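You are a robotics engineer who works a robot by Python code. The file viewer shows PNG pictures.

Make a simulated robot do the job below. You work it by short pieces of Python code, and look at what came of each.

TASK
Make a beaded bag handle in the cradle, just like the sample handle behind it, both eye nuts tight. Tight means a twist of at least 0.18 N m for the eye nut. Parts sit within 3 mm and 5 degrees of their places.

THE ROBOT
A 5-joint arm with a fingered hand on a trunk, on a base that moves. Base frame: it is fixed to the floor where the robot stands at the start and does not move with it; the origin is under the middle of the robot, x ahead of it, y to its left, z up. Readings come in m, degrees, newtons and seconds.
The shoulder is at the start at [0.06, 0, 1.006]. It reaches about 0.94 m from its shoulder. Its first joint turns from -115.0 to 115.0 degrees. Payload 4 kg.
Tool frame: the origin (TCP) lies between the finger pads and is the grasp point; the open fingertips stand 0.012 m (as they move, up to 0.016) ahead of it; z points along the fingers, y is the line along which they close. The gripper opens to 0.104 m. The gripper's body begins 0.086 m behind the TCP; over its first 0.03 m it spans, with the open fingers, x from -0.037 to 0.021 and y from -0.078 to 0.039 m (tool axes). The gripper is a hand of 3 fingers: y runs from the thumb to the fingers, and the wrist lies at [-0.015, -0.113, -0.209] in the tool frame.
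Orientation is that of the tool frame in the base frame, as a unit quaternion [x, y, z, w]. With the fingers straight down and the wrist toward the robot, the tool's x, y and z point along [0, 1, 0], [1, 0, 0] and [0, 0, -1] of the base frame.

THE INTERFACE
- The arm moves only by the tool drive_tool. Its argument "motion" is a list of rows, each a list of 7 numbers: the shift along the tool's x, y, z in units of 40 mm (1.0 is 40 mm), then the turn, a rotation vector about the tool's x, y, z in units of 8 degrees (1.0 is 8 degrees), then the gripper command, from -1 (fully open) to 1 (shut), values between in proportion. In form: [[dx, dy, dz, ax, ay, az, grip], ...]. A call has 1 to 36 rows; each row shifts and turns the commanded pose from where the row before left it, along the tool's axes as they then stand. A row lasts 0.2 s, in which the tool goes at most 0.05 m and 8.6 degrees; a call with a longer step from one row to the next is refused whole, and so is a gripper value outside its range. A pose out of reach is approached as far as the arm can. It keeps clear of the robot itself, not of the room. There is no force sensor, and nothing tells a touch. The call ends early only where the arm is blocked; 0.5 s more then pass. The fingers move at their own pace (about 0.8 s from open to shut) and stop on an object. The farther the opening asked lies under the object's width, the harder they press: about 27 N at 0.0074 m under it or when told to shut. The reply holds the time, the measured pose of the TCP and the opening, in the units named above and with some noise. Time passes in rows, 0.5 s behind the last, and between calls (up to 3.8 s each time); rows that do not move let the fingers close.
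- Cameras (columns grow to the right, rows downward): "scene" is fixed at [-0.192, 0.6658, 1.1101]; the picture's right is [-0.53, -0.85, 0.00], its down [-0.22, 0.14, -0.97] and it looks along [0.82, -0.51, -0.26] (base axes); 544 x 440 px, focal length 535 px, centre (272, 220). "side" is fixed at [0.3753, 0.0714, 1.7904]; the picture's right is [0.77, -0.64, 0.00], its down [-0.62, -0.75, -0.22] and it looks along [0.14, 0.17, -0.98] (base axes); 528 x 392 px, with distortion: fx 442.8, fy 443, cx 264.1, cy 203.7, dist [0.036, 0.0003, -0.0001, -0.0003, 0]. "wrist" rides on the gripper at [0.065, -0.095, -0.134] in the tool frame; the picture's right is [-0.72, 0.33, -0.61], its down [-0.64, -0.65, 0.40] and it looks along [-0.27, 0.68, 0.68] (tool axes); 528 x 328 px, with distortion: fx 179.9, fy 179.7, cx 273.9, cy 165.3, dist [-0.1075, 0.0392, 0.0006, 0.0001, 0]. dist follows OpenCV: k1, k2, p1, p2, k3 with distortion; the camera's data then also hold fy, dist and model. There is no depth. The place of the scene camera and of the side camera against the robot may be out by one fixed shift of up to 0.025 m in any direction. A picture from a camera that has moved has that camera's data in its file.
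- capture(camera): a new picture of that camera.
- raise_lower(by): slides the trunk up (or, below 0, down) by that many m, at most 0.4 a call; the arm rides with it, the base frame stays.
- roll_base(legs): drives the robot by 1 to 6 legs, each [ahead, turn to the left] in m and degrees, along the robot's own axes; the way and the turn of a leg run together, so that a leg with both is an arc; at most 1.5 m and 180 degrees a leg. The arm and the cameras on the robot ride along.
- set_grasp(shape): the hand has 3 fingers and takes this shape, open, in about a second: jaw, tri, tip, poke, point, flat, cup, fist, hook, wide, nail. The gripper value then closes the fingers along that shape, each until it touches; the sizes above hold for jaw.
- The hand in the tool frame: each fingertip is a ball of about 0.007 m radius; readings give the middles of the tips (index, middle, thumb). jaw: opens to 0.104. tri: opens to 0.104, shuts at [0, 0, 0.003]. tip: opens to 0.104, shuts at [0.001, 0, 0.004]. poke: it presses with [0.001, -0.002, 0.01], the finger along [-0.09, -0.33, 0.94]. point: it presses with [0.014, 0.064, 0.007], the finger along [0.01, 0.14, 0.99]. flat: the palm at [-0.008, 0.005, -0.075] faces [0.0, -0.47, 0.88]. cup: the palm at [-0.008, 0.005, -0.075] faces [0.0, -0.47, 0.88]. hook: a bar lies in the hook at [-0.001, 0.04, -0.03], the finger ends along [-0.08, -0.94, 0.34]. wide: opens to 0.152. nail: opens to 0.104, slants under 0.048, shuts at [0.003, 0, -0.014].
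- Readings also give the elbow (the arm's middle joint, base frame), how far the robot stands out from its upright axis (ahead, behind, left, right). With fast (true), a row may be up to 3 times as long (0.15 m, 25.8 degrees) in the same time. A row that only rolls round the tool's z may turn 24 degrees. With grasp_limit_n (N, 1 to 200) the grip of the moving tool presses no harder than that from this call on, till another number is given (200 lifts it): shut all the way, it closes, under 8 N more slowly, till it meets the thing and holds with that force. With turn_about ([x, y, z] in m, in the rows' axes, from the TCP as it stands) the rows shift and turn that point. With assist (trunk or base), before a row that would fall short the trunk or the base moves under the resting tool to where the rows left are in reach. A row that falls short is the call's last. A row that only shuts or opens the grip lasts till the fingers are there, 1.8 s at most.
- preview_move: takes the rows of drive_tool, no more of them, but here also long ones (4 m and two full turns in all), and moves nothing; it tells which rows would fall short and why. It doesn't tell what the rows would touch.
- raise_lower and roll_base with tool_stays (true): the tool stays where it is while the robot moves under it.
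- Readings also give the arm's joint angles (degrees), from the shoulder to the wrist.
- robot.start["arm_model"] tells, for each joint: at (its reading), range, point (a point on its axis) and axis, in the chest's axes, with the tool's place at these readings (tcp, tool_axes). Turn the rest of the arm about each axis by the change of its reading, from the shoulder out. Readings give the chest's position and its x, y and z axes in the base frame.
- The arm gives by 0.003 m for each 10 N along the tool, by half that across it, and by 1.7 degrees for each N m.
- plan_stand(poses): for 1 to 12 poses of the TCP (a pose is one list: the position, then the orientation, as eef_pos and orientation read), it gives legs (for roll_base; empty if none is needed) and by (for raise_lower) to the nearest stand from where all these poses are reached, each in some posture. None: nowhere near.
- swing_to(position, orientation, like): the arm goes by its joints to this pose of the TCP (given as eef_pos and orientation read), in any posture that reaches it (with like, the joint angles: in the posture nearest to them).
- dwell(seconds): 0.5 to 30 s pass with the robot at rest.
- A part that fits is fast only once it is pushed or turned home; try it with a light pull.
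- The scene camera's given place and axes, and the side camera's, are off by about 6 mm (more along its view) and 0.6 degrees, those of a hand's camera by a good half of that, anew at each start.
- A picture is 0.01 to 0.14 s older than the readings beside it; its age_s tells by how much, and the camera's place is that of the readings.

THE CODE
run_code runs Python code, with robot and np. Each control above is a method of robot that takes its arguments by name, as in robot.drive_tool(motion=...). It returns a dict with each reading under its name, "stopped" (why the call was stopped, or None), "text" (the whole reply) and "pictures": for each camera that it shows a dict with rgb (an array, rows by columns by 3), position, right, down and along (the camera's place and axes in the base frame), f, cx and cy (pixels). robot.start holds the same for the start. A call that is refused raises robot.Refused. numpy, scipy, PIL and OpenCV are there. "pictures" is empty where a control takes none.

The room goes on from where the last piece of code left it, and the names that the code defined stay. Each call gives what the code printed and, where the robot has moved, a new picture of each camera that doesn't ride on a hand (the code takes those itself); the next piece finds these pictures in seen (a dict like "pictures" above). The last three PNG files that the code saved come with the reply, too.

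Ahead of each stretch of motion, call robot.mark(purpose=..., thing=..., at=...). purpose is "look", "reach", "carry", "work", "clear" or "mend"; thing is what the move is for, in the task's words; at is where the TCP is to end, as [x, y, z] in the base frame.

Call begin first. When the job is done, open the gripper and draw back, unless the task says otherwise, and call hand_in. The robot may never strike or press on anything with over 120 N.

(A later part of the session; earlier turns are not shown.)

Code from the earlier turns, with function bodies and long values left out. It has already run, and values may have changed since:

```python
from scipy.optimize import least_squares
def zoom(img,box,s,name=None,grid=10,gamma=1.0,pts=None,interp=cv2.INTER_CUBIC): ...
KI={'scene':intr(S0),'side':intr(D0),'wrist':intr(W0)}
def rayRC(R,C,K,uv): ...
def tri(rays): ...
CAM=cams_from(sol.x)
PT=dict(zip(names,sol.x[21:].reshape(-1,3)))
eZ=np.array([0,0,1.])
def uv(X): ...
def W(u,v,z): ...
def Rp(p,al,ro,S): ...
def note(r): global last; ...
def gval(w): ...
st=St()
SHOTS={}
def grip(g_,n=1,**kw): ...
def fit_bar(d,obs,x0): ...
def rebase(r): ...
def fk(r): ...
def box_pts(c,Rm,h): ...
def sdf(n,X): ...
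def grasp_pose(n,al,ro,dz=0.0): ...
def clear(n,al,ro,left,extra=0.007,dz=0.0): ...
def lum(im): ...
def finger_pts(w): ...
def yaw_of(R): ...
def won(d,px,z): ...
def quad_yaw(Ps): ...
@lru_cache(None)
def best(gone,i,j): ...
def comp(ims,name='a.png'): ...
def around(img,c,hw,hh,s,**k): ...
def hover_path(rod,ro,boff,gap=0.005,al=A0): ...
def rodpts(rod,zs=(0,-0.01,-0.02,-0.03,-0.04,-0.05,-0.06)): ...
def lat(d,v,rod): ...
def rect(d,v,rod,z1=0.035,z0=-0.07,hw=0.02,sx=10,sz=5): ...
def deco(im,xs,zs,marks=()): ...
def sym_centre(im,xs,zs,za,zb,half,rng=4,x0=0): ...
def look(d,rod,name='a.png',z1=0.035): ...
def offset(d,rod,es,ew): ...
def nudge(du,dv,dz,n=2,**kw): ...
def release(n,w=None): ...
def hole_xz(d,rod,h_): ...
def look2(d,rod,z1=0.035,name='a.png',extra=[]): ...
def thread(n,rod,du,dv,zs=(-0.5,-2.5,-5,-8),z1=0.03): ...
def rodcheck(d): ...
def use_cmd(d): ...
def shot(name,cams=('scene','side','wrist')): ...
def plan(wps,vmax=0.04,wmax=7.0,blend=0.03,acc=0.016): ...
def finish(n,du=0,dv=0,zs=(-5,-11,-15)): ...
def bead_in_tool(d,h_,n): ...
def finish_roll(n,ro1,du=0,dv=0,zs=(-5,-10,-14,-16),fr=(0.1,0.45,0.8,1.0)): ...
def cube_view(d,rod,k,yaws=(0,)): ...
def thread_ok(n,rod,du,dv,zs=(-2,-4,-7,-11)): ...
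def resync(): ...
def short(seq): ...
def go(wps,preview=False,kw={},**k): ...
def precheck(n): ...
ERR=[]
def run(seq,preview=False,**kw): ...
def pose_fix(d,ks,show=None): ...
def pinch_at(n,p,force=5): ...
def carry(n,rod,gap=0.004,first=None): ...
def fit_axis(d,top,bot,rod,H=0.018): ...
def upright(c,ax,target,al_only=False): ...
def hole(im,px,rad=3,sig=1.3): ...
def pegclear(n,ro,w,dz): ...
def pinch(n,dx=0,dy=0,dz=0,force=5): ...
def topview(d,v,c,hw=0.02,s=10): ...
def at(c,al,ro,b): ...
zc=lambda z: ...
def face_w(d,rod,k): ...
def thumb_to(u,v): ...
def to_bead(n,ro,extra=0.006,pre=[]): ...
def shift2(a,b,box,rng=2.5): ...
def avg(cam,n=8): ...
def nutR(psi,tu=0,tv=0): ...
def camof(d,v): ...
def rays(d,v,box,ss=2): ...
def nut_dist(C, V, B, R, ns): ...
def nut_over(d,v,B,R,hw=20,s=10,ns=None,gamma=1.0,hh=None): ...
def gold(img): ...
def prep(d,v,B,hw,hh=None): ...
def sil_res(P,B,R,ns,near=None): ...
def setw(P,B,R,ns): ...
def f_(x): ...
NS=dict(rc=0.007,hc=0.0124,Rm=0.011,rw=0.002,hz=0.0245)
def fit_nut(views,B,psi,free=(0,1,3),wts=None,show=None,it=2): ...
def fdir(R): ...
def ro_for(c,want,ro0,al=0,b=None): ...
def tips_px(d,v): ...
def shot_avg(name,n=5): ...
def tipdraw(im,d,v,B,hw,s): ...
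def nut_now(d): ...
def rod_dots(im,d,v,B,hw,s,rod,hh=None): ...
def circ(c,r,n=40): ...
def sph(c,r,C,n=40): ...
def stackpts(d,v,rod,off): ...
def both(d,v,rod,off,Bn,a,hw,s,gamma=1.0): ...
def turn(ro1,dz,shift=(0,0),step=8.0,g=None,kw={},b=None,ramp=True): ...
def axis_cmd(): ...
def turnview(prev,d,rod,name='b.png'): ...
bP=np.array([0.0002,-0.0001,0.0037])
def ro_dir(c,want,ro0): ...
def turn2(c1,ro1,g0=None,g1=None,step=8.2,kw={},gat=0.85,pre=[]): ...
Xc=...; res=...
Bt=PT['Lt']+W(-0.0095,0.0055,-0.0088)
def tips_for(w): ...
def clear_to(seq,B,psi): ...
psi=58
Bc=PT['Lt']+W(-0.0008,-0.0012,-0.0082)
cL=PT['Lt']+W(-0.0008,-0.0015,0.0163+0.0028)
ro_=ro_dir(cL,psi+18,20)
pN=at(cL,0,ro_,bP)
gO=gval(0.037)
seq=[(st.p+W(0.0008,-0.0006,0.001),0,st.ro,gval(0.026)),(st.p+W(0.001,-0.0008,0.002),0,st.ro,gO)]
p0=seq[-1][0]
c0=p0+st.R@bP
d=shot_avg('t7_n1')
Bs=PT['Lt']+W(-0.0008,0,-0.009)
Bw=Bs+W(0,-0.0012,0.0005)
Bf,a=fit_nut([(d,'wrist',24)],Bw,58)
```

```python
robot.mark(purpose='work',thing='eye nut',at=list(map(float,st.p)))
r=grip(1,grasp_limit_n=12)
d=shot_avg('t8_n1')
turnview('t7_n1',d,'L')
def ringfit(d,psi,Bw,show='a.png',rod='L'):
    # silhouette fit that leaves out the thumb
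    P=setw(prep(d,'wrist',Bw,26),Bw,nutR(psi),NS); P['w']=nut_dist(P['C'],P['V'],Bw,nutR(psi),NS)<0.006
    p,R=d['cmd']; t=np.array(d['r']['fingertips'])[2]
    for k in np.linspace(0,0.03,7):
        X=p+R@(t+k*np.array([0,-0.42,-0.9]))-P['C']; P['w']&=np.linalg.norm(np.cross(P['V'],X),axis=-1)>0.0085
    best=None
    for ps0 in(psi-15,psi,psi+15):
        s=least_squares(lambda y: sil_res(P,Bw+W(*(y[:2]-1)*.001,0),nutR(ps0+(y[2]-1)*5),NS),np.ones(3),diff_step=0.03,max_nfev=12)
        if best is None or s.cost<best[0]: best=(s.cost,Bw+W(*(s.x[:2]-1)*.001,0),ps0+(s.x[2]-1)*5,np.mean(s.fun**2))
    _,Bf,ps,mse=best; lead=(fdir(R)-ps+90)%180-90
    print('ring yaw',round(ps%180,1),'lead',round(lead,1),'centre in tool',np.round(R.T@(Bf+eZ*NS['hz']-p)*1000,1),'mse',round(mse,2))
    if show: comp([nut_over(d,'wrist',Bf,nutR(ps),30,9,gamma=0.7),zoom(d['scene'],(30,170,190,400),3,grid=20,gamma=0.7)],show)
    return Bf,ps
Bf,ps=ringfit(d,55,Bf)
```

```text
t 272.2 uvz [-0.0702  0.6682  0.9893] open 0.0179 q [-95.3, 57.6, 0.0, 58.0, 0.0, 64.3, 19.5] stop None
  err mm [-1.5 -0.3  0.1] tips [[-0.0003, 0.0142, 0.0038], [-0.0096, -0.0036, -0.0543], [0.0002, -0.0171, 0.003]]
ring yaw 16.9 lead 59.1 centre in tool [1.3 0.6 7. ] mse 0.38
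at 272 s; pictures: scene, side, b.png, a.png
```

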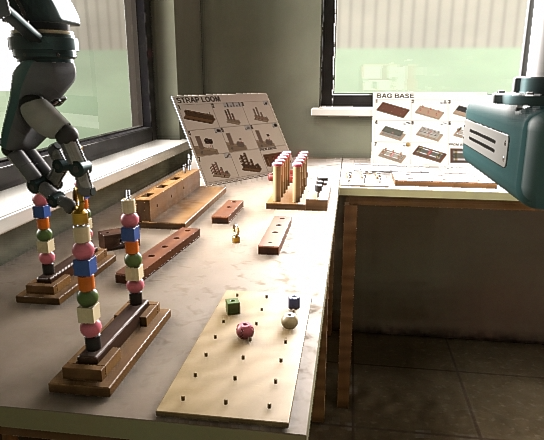

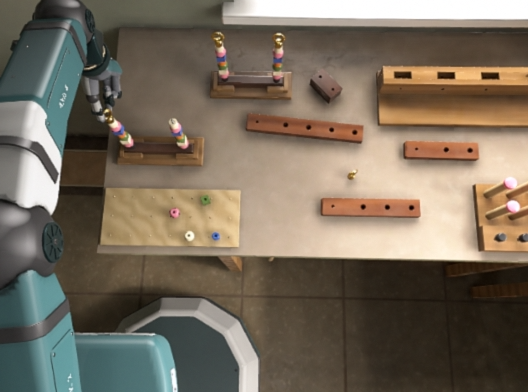

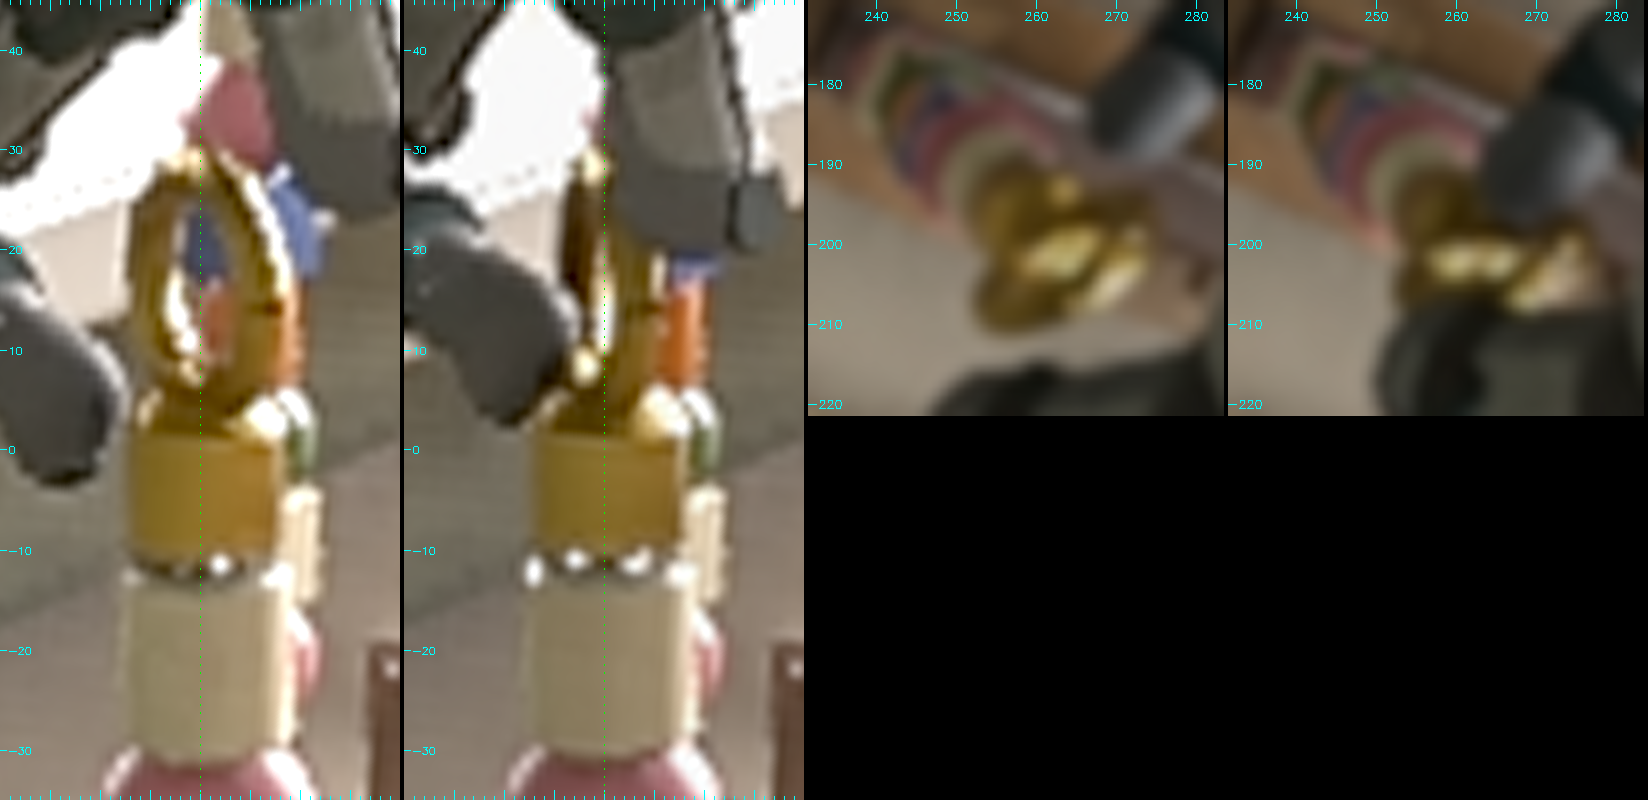

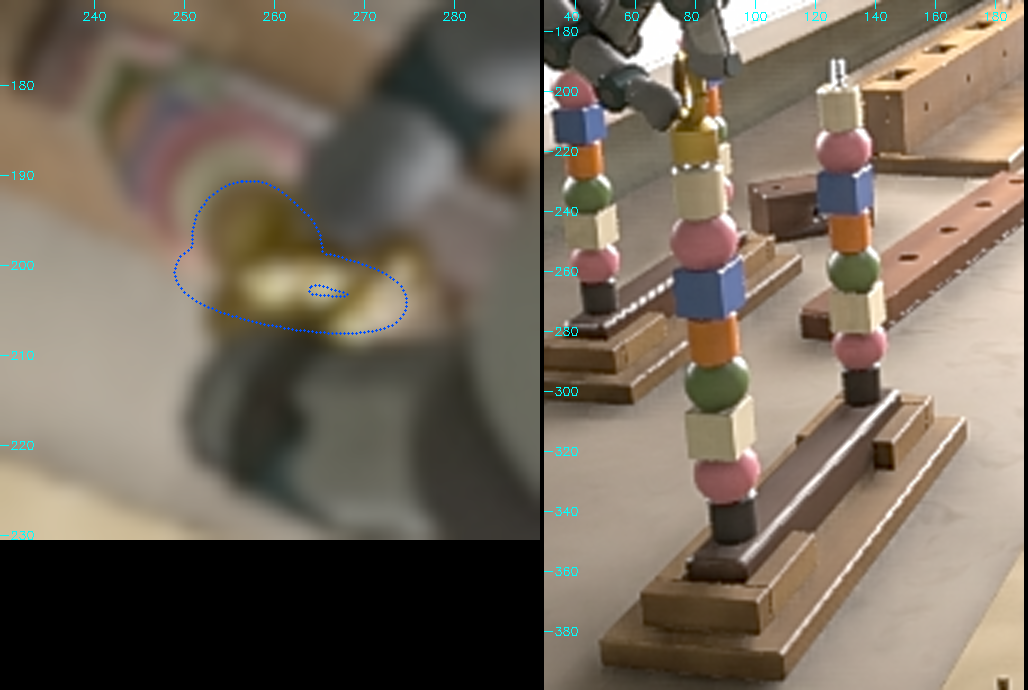

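```python
r=turn2(cL,st.ro+60)
d=shot_avg('t9_n1')
turnview('t8_n1',d,'L'); print(np.round(ERR[-1],1),fdir(st.R))
comp([zoom(SHOTS[n]['scene'],(30,170,190,400),3,grid=20,gamma=0.7) for n in('t8_n1','t9_n1')],'a.png')
```

```text
t 274.6 uvz [-0.0673  0.6676  0.9886] open 0.0178 q [-94.0, 50.1, 0.0, 72.3, 0.0, 57.4, 79.3] stop None
  err mm [-0.1  0.9 -0.6] deg [ 0.17  0.05 -0.  ] rows 10 tips [[-0.0003, 0.0142, 0.0038], [-0.0093, -0.0029, -0.0578], [0.0002, -0.0171, 0.003]]
[-0.1  0.9 -0.6  0.7  0.2 -0.9] 14.803637967243729
at 275 s; pictures: scene, side, b.png, a.png
```

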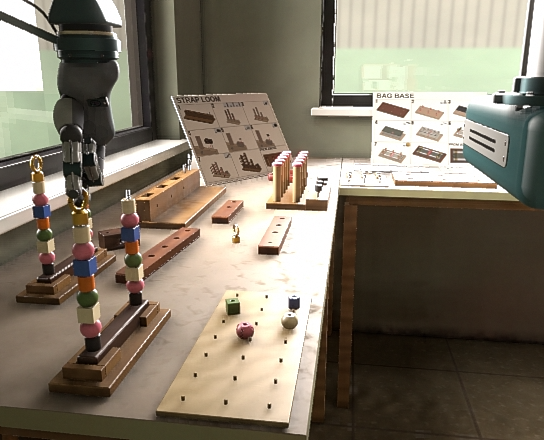

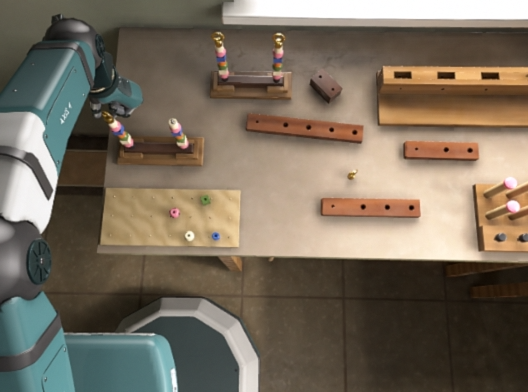

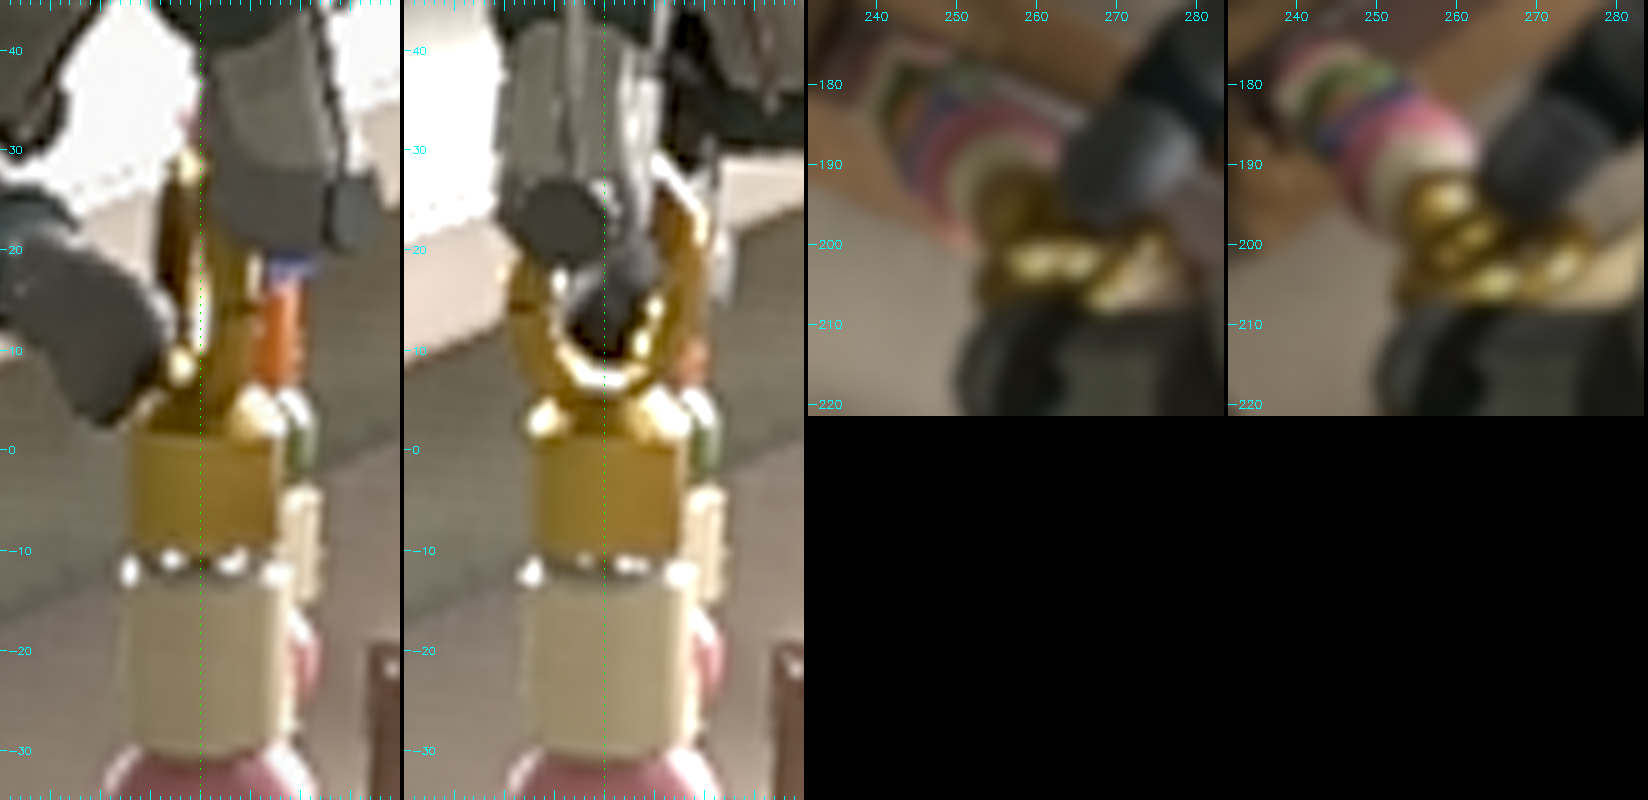

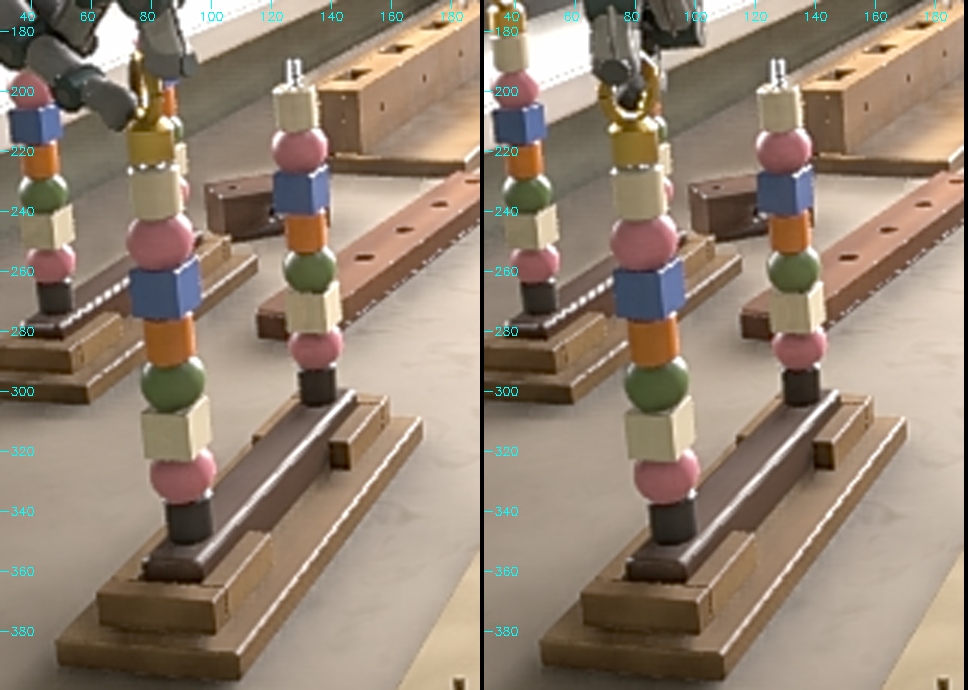

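```python
r=turn2(cL+W(0,0,-0.0003),168)
d=shot_avg('t10_n1')
turnview('t9_n1',d,'L'); print(np.round(ERR[-1],1),fdir(st.R))
def gapview(names,rod,name='a.png'):
    ims=[]
    for n in names:
        im,xs,zs=rect(SHOTS[n],'scene',rod,z1=0.008,z0=-0.022,hw=0.011,sx=12,sz=16); ims.append(np.clip(im*1.2,0,255).astype(np.uint8))
    comp(ims,name)
def gap(n,rod,x0=0.4):
    im,xs,zs=rect(SHOTS[n],'scene',rod,z1=0.0,z0=-0.036,hw=0.011,sx=4,sz=10)
    m=(xs>x0-4.5)&(xs<x0+3.0); P=np.median(im[:,m],1); g_=gold(P); 
    top=np.median(g_[(zs<-3)&(zs>-7)]); bot=np.median(g_[(zs<-16)&(zs>-24)]); k=np.where((zs<-6)&(g_<(top+bot)/2))[0][0]
    rg=(P[:,0]-P[:,1])/(P.sum(1)); a=np.median(rg[(zs<-18)&(zs>-26)]); b=np.median(rg[(zs<-33)]); j=np.where((zs<-24)&(rg>(a+b)/2))[0][0]
    return round(zs[k],2),round(zs[j],2),round(zs[k]-zs[j],2)
ns_=['t2_n1','t3_n1','t6_n1','t7_n1','t9_n1','t10_n1']
gapview(ns_,'L')
for n in ns_: print(n,gap(n,'L'))
```

```text
t 277.7 uvz [-0.0688  0.6627  0.9888] open 0.0175 q [-98.4, 45.2, 0.0, 81.5, 0.0, 53.7, 167.9] stop None
  err mm [-0.  -1.4 -0.1] deg [-0.35 -0.02 -0.07] rows 13 tips [[-0.0003, 0.0142, 0.0038], [-0.0093, -0.0029, -0.0578], [0.0002, -0.0171, 0.003]]
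[-0.  -1.4 -0.1  0.9 -1.6 -0.8] -69.23254965519631
t2_n1 (np.float64(-11.85), np.float64(-31.55), np.float64(19.7))
t3_n1 (np.float64(-9.95), np.float64(-31.35), np.float64(21.4))
t6_n1 (np.float64(-9.95), np.float64(-30.95), np.float64(21.0))
t7_n1 (np.float64(-10.55), np.float64(-31.55), np.float64(21.0))
t9_n1 (np.float64(-10.15), np.float64(-31.25), np.float64(21.1))
t10_n1 (np.float64(-10.85), np.float64(-31.65), np.float64(20.8))
at 278 s; pictures: scene, side, b.png, a.png
```

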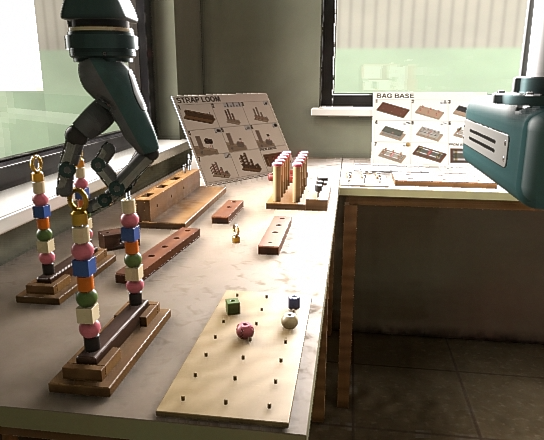

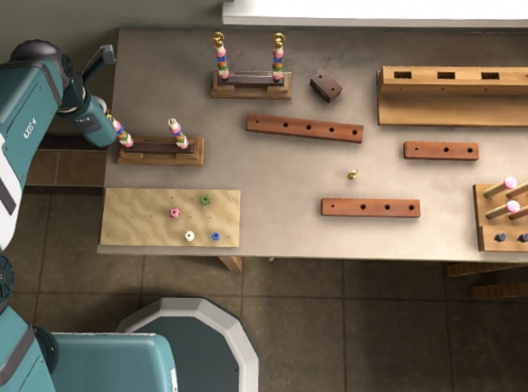

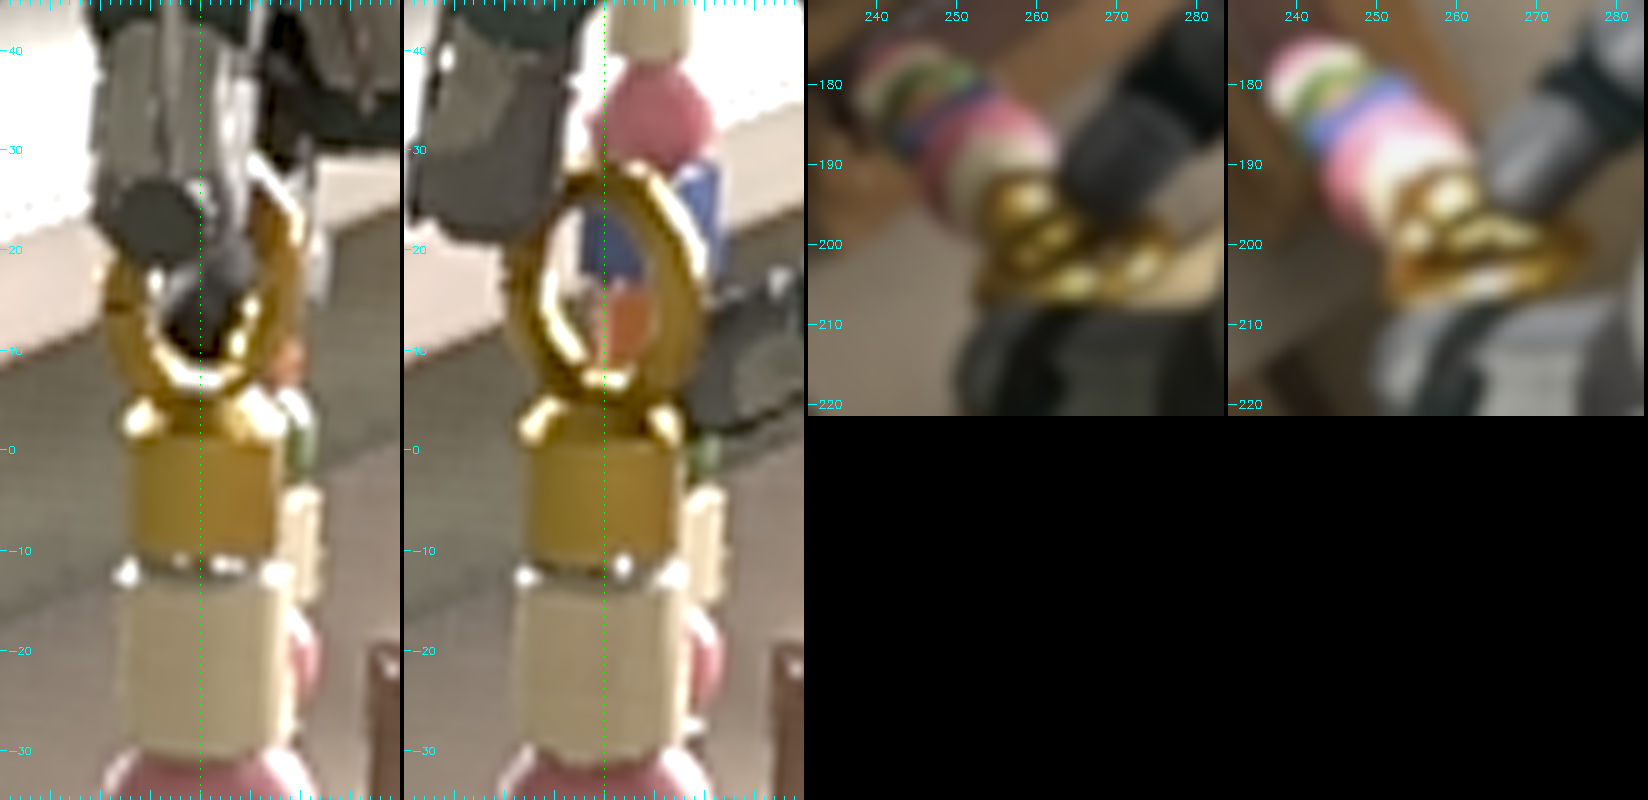

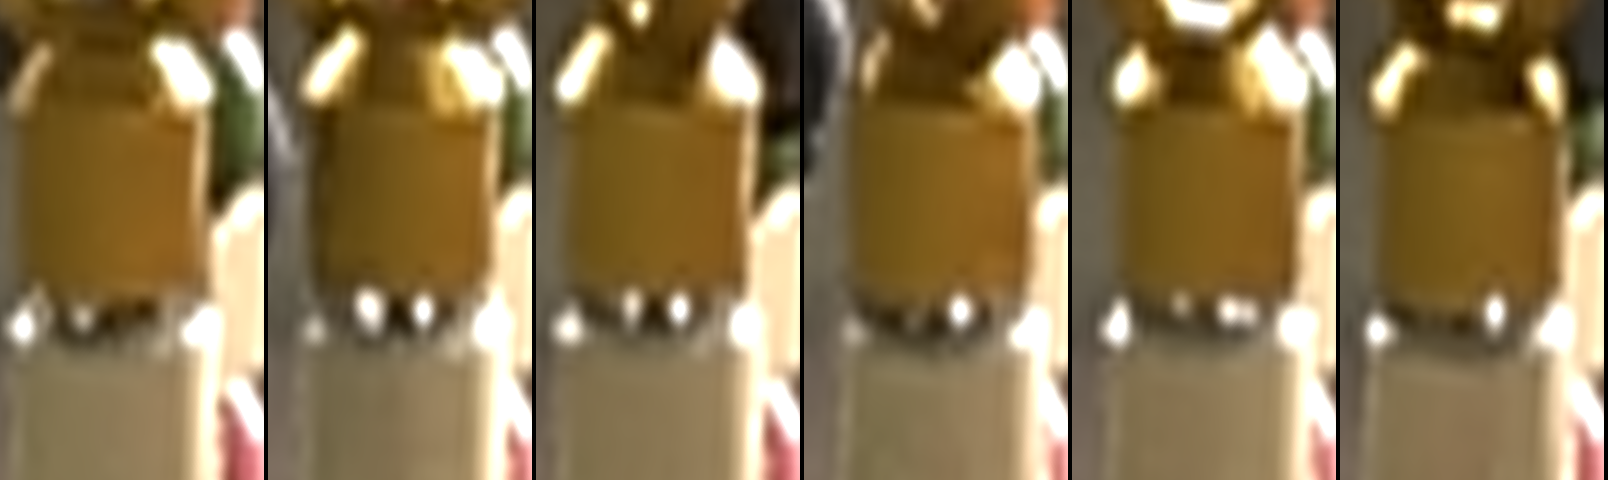

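```python
r=nudge(0,0,2.5,n=2)
d=shot_avg('t11_n1')
turnview('t10_n1',d,'L'); print(gap('t11_n1','L'))
comp([zoom(SHOTS[n]['scene'],(30,170,190,400),3,grid=20,gamma=0.7) for n in('t10_n1','t11_n1')],'a.png')
```

```text
t 278.4 uvz [-0.068   0.6635  0.9898] open 0.0175 q [-98.4, 45.2, 0.0, 81.4, 0.0, 53.9, 167.8] stop None
  err mm [ 0.8 -0.6 -1.6] deg [-0.48 -0.02  0.07] rows 2 tips [[-0.0003, 0.0142, 0.0038], [-0.0093, -0.0029, -0.0578], [0.0, -0.0158, 0.0019]]
(np.float64(-10.35), np.float64(-31.25), np.float64(20.9))
at 278 s; pictures: scene, side, b.png, a.png
```

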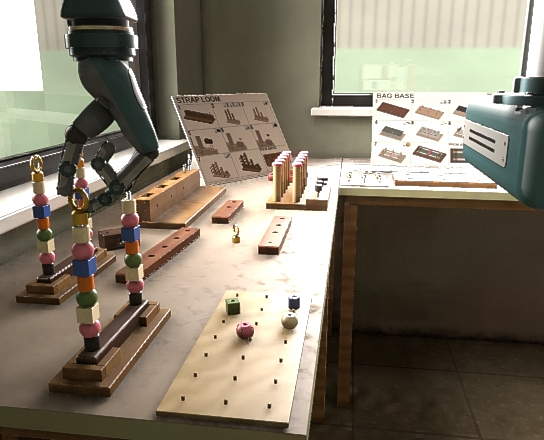

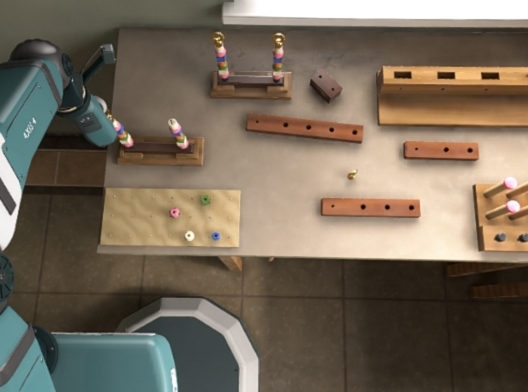

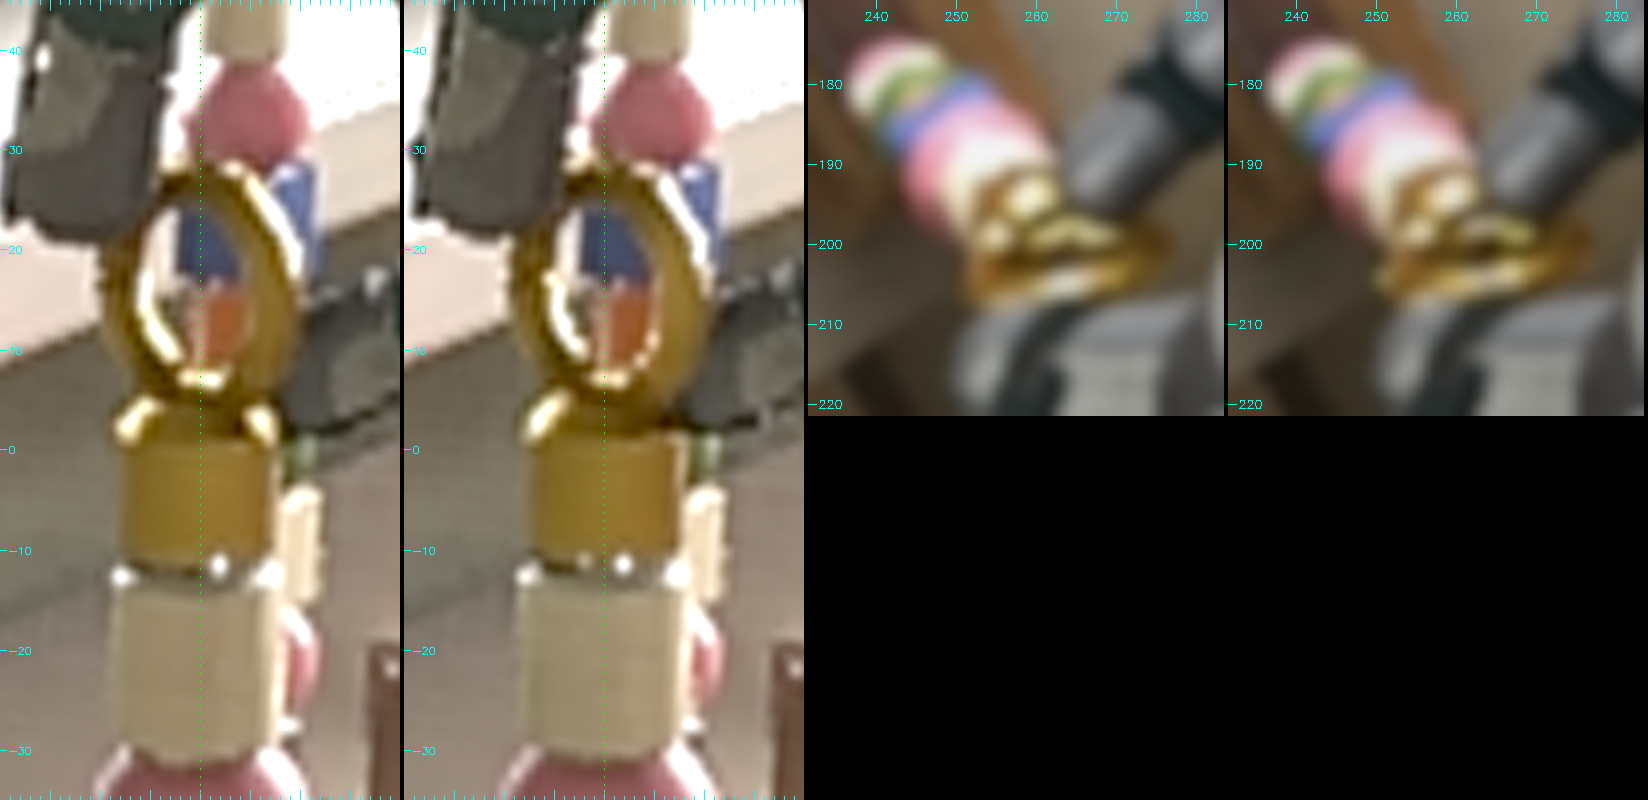

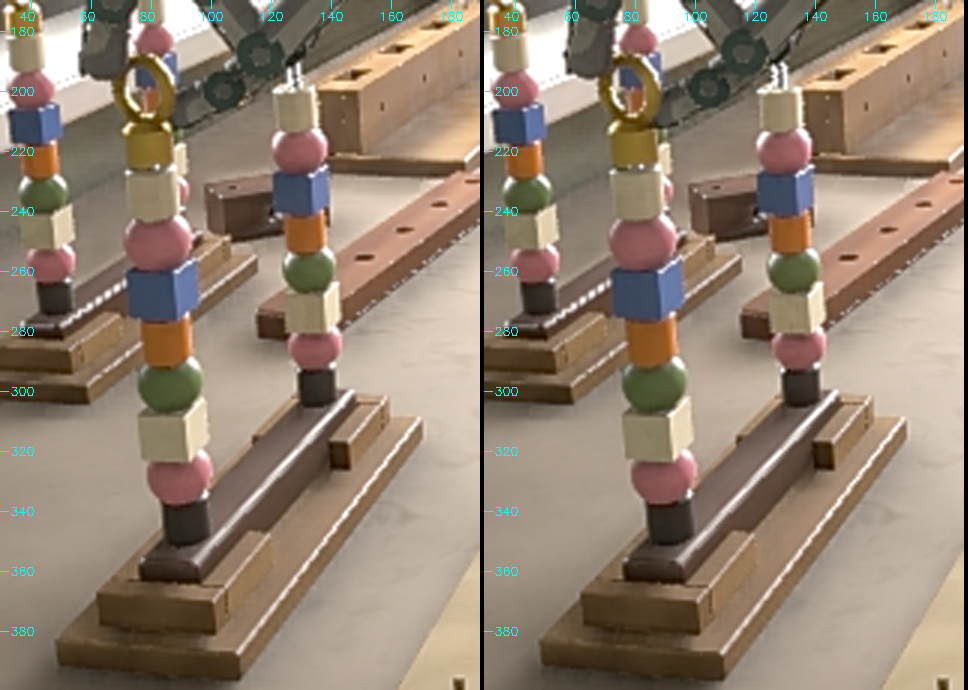

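```python
def unwind(c1,ro1,step=15.0,wO=0.046,wE=0.037,pre_dz=0.0):
    c0=st.p+st.R@bP+eZ*pre_dz; ro0=st.ro; D=abs(ro1-ro0); head=[0.25,0.6]; tail=[0.7,0.4,0.12]
    n=max(0,int(np.ceil(D/step-sum(head)-sum(tail)))); w=np.array(head+[1.0]*n+tail); f=np.cumsum(w)/w.sum()
    seq=([(st.p+eZ*pre_dz,0,ro0,st.g)] if pre_dz else [])+[(st.p+eZ*pre_dz,0,ro0,gval(wO))]
    seq+=[(at(c0+(c1-c0)*min(1,3*x),0,ro0+(ro1-ro0)*x,bP),0,ro0+(ro1-ro0)*x,gval(wO if i<len(f)-2 else wE)) for i,x in enumerate(f)]
    s_=short(seq)
    if s_: raise RuntimeError(s_)
    return run(seq,fast=True)
def check_open(name,rod,psi,zb,off=(0,-0.0018)):
    d=shot_avg(name); Bw=PT[rod+'t']+W(off[0],off[1],zb+0.0005); Bs=PT[rod+'t']+W(0,-0.0004,zb)
    Bf,a=fit_nut([(d,'wrist',24)],Bw,psi)
    print('lead',round((fdir(st.R)-a[0]+90)%180-90,1),'ring centre in tool',np.round(st.R.T@(Bf+eZ*NS['hz']-st.p)*1000,1),'axis',np.round(uv(Bf-PT[rod+'t'])*1000,1),'gap',gap(name,rod))
    comp([tipdraw(nut_over(d,'wrist',Bf,nutR(a[0]),34,8,gamma=0.7),d,'wrist',Bf,34,8),tipdraw(nut_over(d,'scene',Bs,nutR(a[0]),34,8,gamma=0.7),d,'scene',Bs,34,8),zoom(d['scene'],(30,170,190,400),2,grid=20,gamma=0.7)],'a.png')
    return d,Bf,a[0]
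cL=PT['Lt']+W(-0.0005,-0.0021,0.0186)
robot.mark(purpose='work',thing='eye nut',at=list(map(float,at(cL,0,-170,bP))))
r=unwind(cL,-170,pre_dz=-0.002)
d,Bf,psi=check_open('u1_n1','L',74,-0.0094)
```

```text
t 285.3 uvz [-0.07    0.6639  0.9893] open 0.0357 q [-99.8, 45.9, 0.0, 80.3, 0.0, 53.8, -169.9] stop None
  err mm [-0.7  0.5  0.6] deg [-0.04 -0.05 -0.16] rows 28 tips [[-0.0003, 0.0253, 0.0041], [-0.0085, -0.004, -0.0474], [-0.0004, -0.0261, 0.0041]]
nut [-0.0696  0.6659  0.9583] yaw,tilt [75.9  0.   0. ] mse 0.292
lead 14.2 ring centre in tool [-0.2  1.6  6.2] axis [-0.9 -1.9 -8.9] gap (np.float64(-10.95), np.float64(-31.55), np.float64(20.6))
at 285 s; pictures: scene, side, a.png
```

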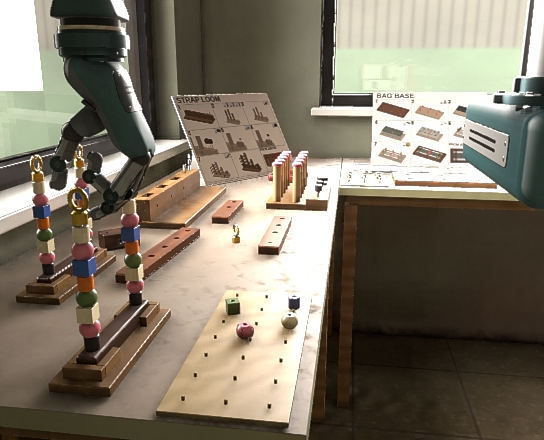

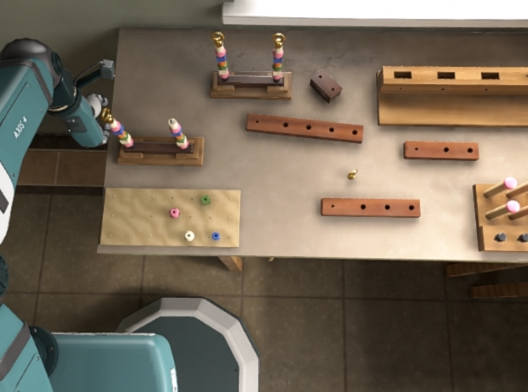

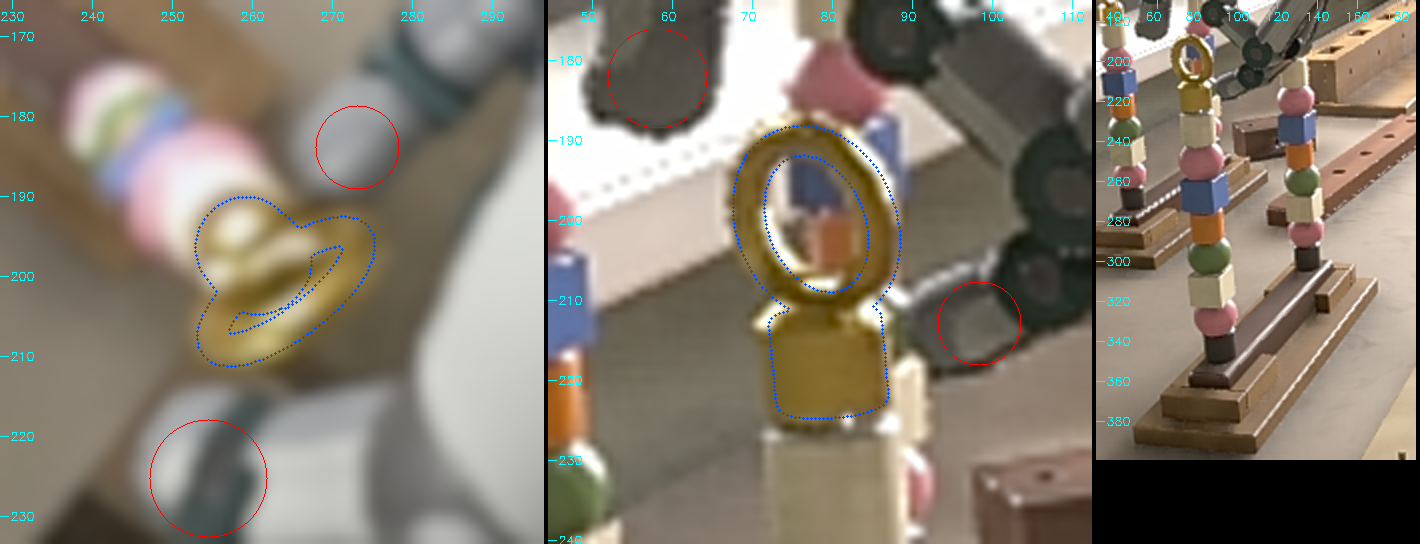

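```python
r=grip(1,grasp_limit_n=12)
d=shot_avg('g1_n1')
t=np.array(r['fingertips']); span=t[0,1]-t[2,1]; print('span',span)
if 0.027<span<0.041:
    r=turn2(cL+W(0,0,-0.0002),0)
    d=shot_avg('s1_n1')
turnview('g1_n1',d,'L'); print(np.round(ERR[-1],1),fdir(st.R),gap(list(SHOTS)[-1],'L'))
comp([zoom(SHOTS[n]['scene'],(30,170,190,400),3,grid=20,gamma=0.7) for n in('g1_n1',list(SHOTS)[-1])],'a.png')
```

```text
t 286.6 uvz [-0.0691  0.663   0.9892] open 0.0177 q [-99.8, 45.9, 0.0, 80.3, 0.0, 53.9, -170.0] stop None
  err mm [ 0.2 -0.4  0.5] tips [[0.0008, 0.0135, 0.0047], [-0.0094, -0.0027, -0.0508], [-0.0007, -0.0176, 0.0031]]
span 0.031100000000000003
t 291.8 uvz [-0.0695  0.6687  0.9895] open 0.0178 q [-96.4, 59.2, 0.0, 54.9, 0.0, 65.7, 0.1] stop None
  err mm [-0.3  0.6  1. ] deg [ 0.05 -0.06 -0.19] rows 24 tips [[0.0011, 0.0141, 0.0036], [-0.0088, -0.0025, -0.0591], [0.0022, -0.017, 0.0021]]
[-0.3  0.6  1.   0.1  1.7 -0. ] 96.66334854235232 (np.float64(-10.35), np.float64(-30.35), np.float64(20.0))
at 292 s; pictures: scene, side, b.png, a.png
```

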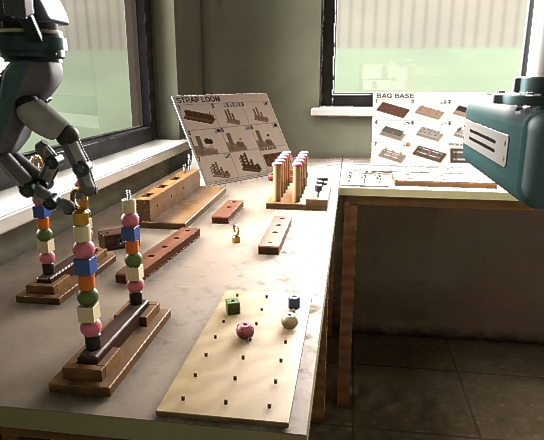

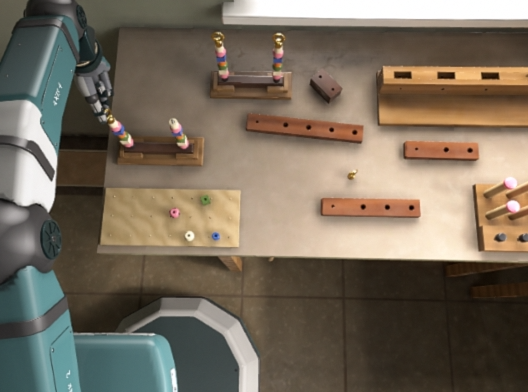

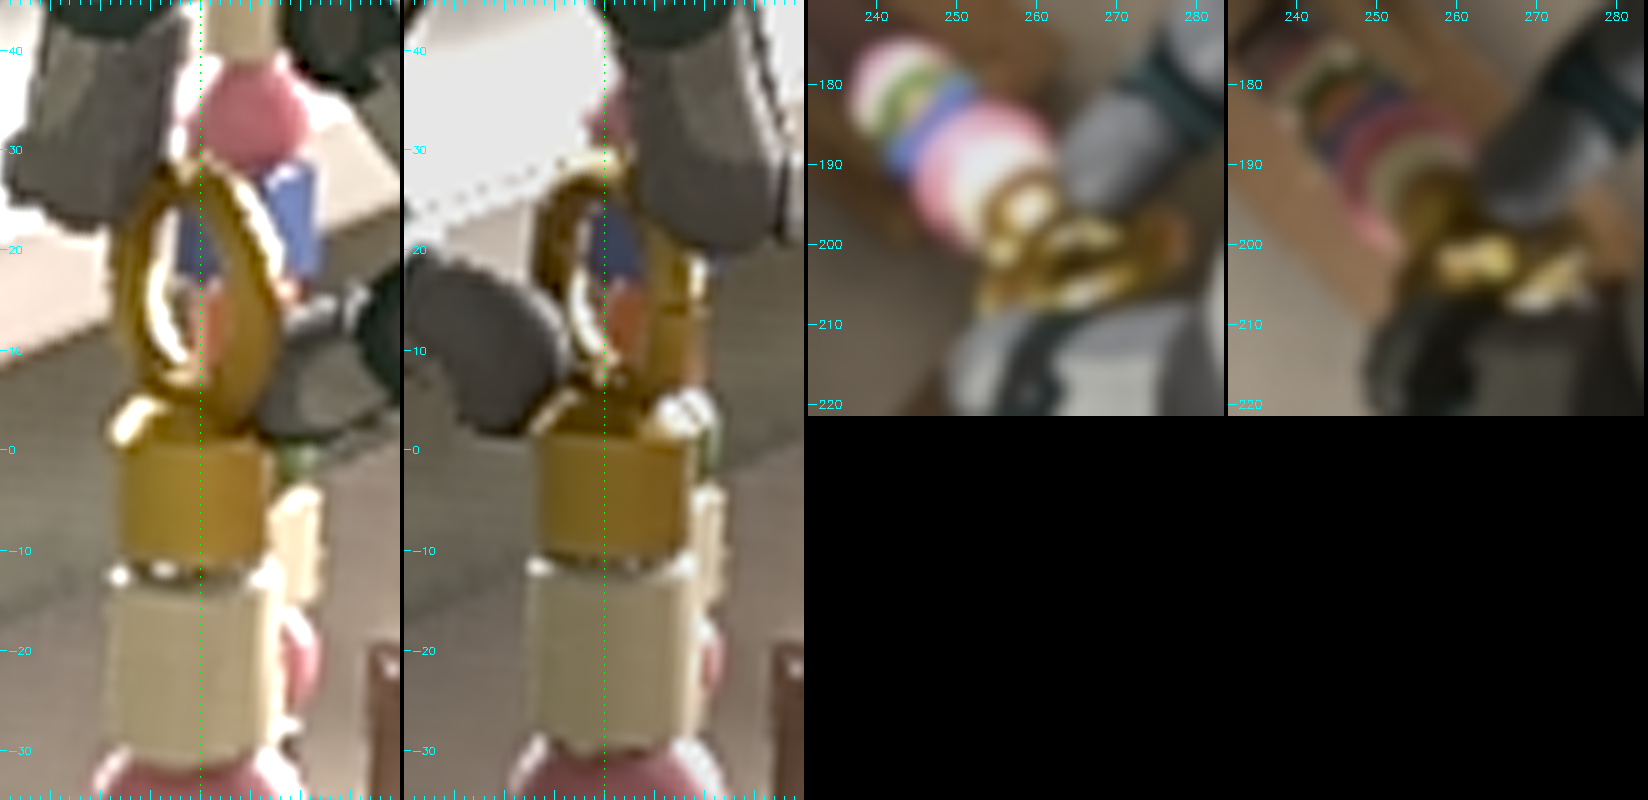

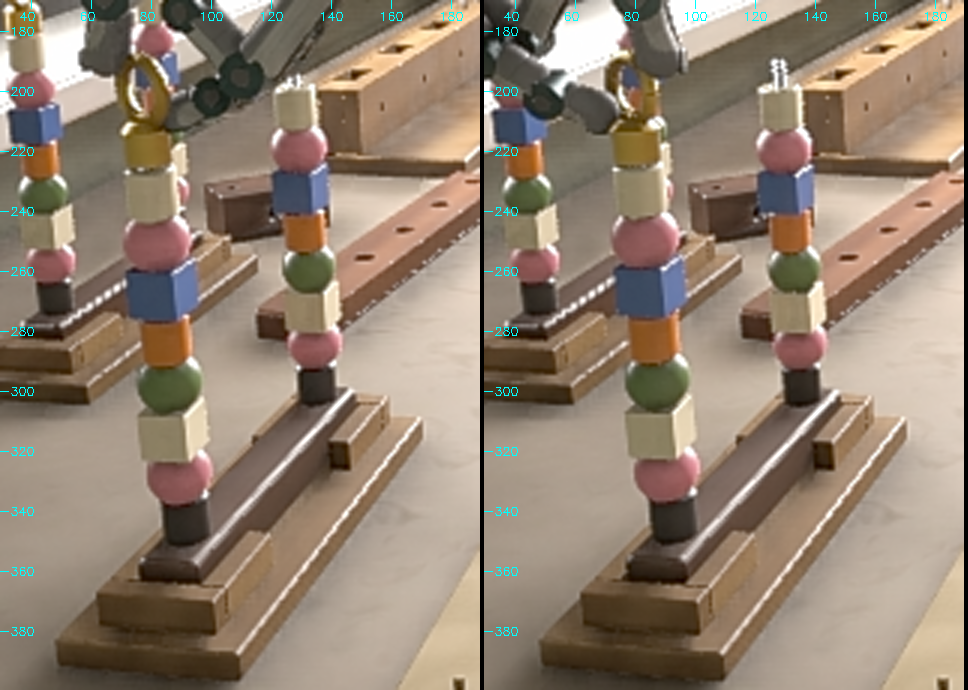

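```python
r=turn2(cL+W(0,0,-0.0011),169)
d=shot_avg('s2_n1')
turnview('s1_n1',d,'L'); print(np.round(ERR[-1],1),fdir(st.R),gap('s2_n1','L'))
gapview(['t3_n1','t10_n1','u1_n1','s1_n1','s2_n1'],'L')
```

```text
t 296.9 uvz [-0.0696  0.6621  0.987 ] open 0.018 q [-98.5, 45.2, 0.0, 81.8, 0.0, 53.1, 169.2] stop None
  err mm [-1.1 -1.4 -0.6] deg [-0.24 -0.07 -0.26] rows 24 tips [[0.0011, 0.0127, 0.0042], [-0.0088, -0.0025, -0.0591], [-0.0002, -0.0171, 0.002]]
[-1.1 -1.4 -0.6  1.2  0.6 -0.8] -70.18662811325066 (np.float64(-13.55), np.float64(-31.95), np.float64(18.4))
at 297 s; pictures: scene, side, b.png, a.png
```

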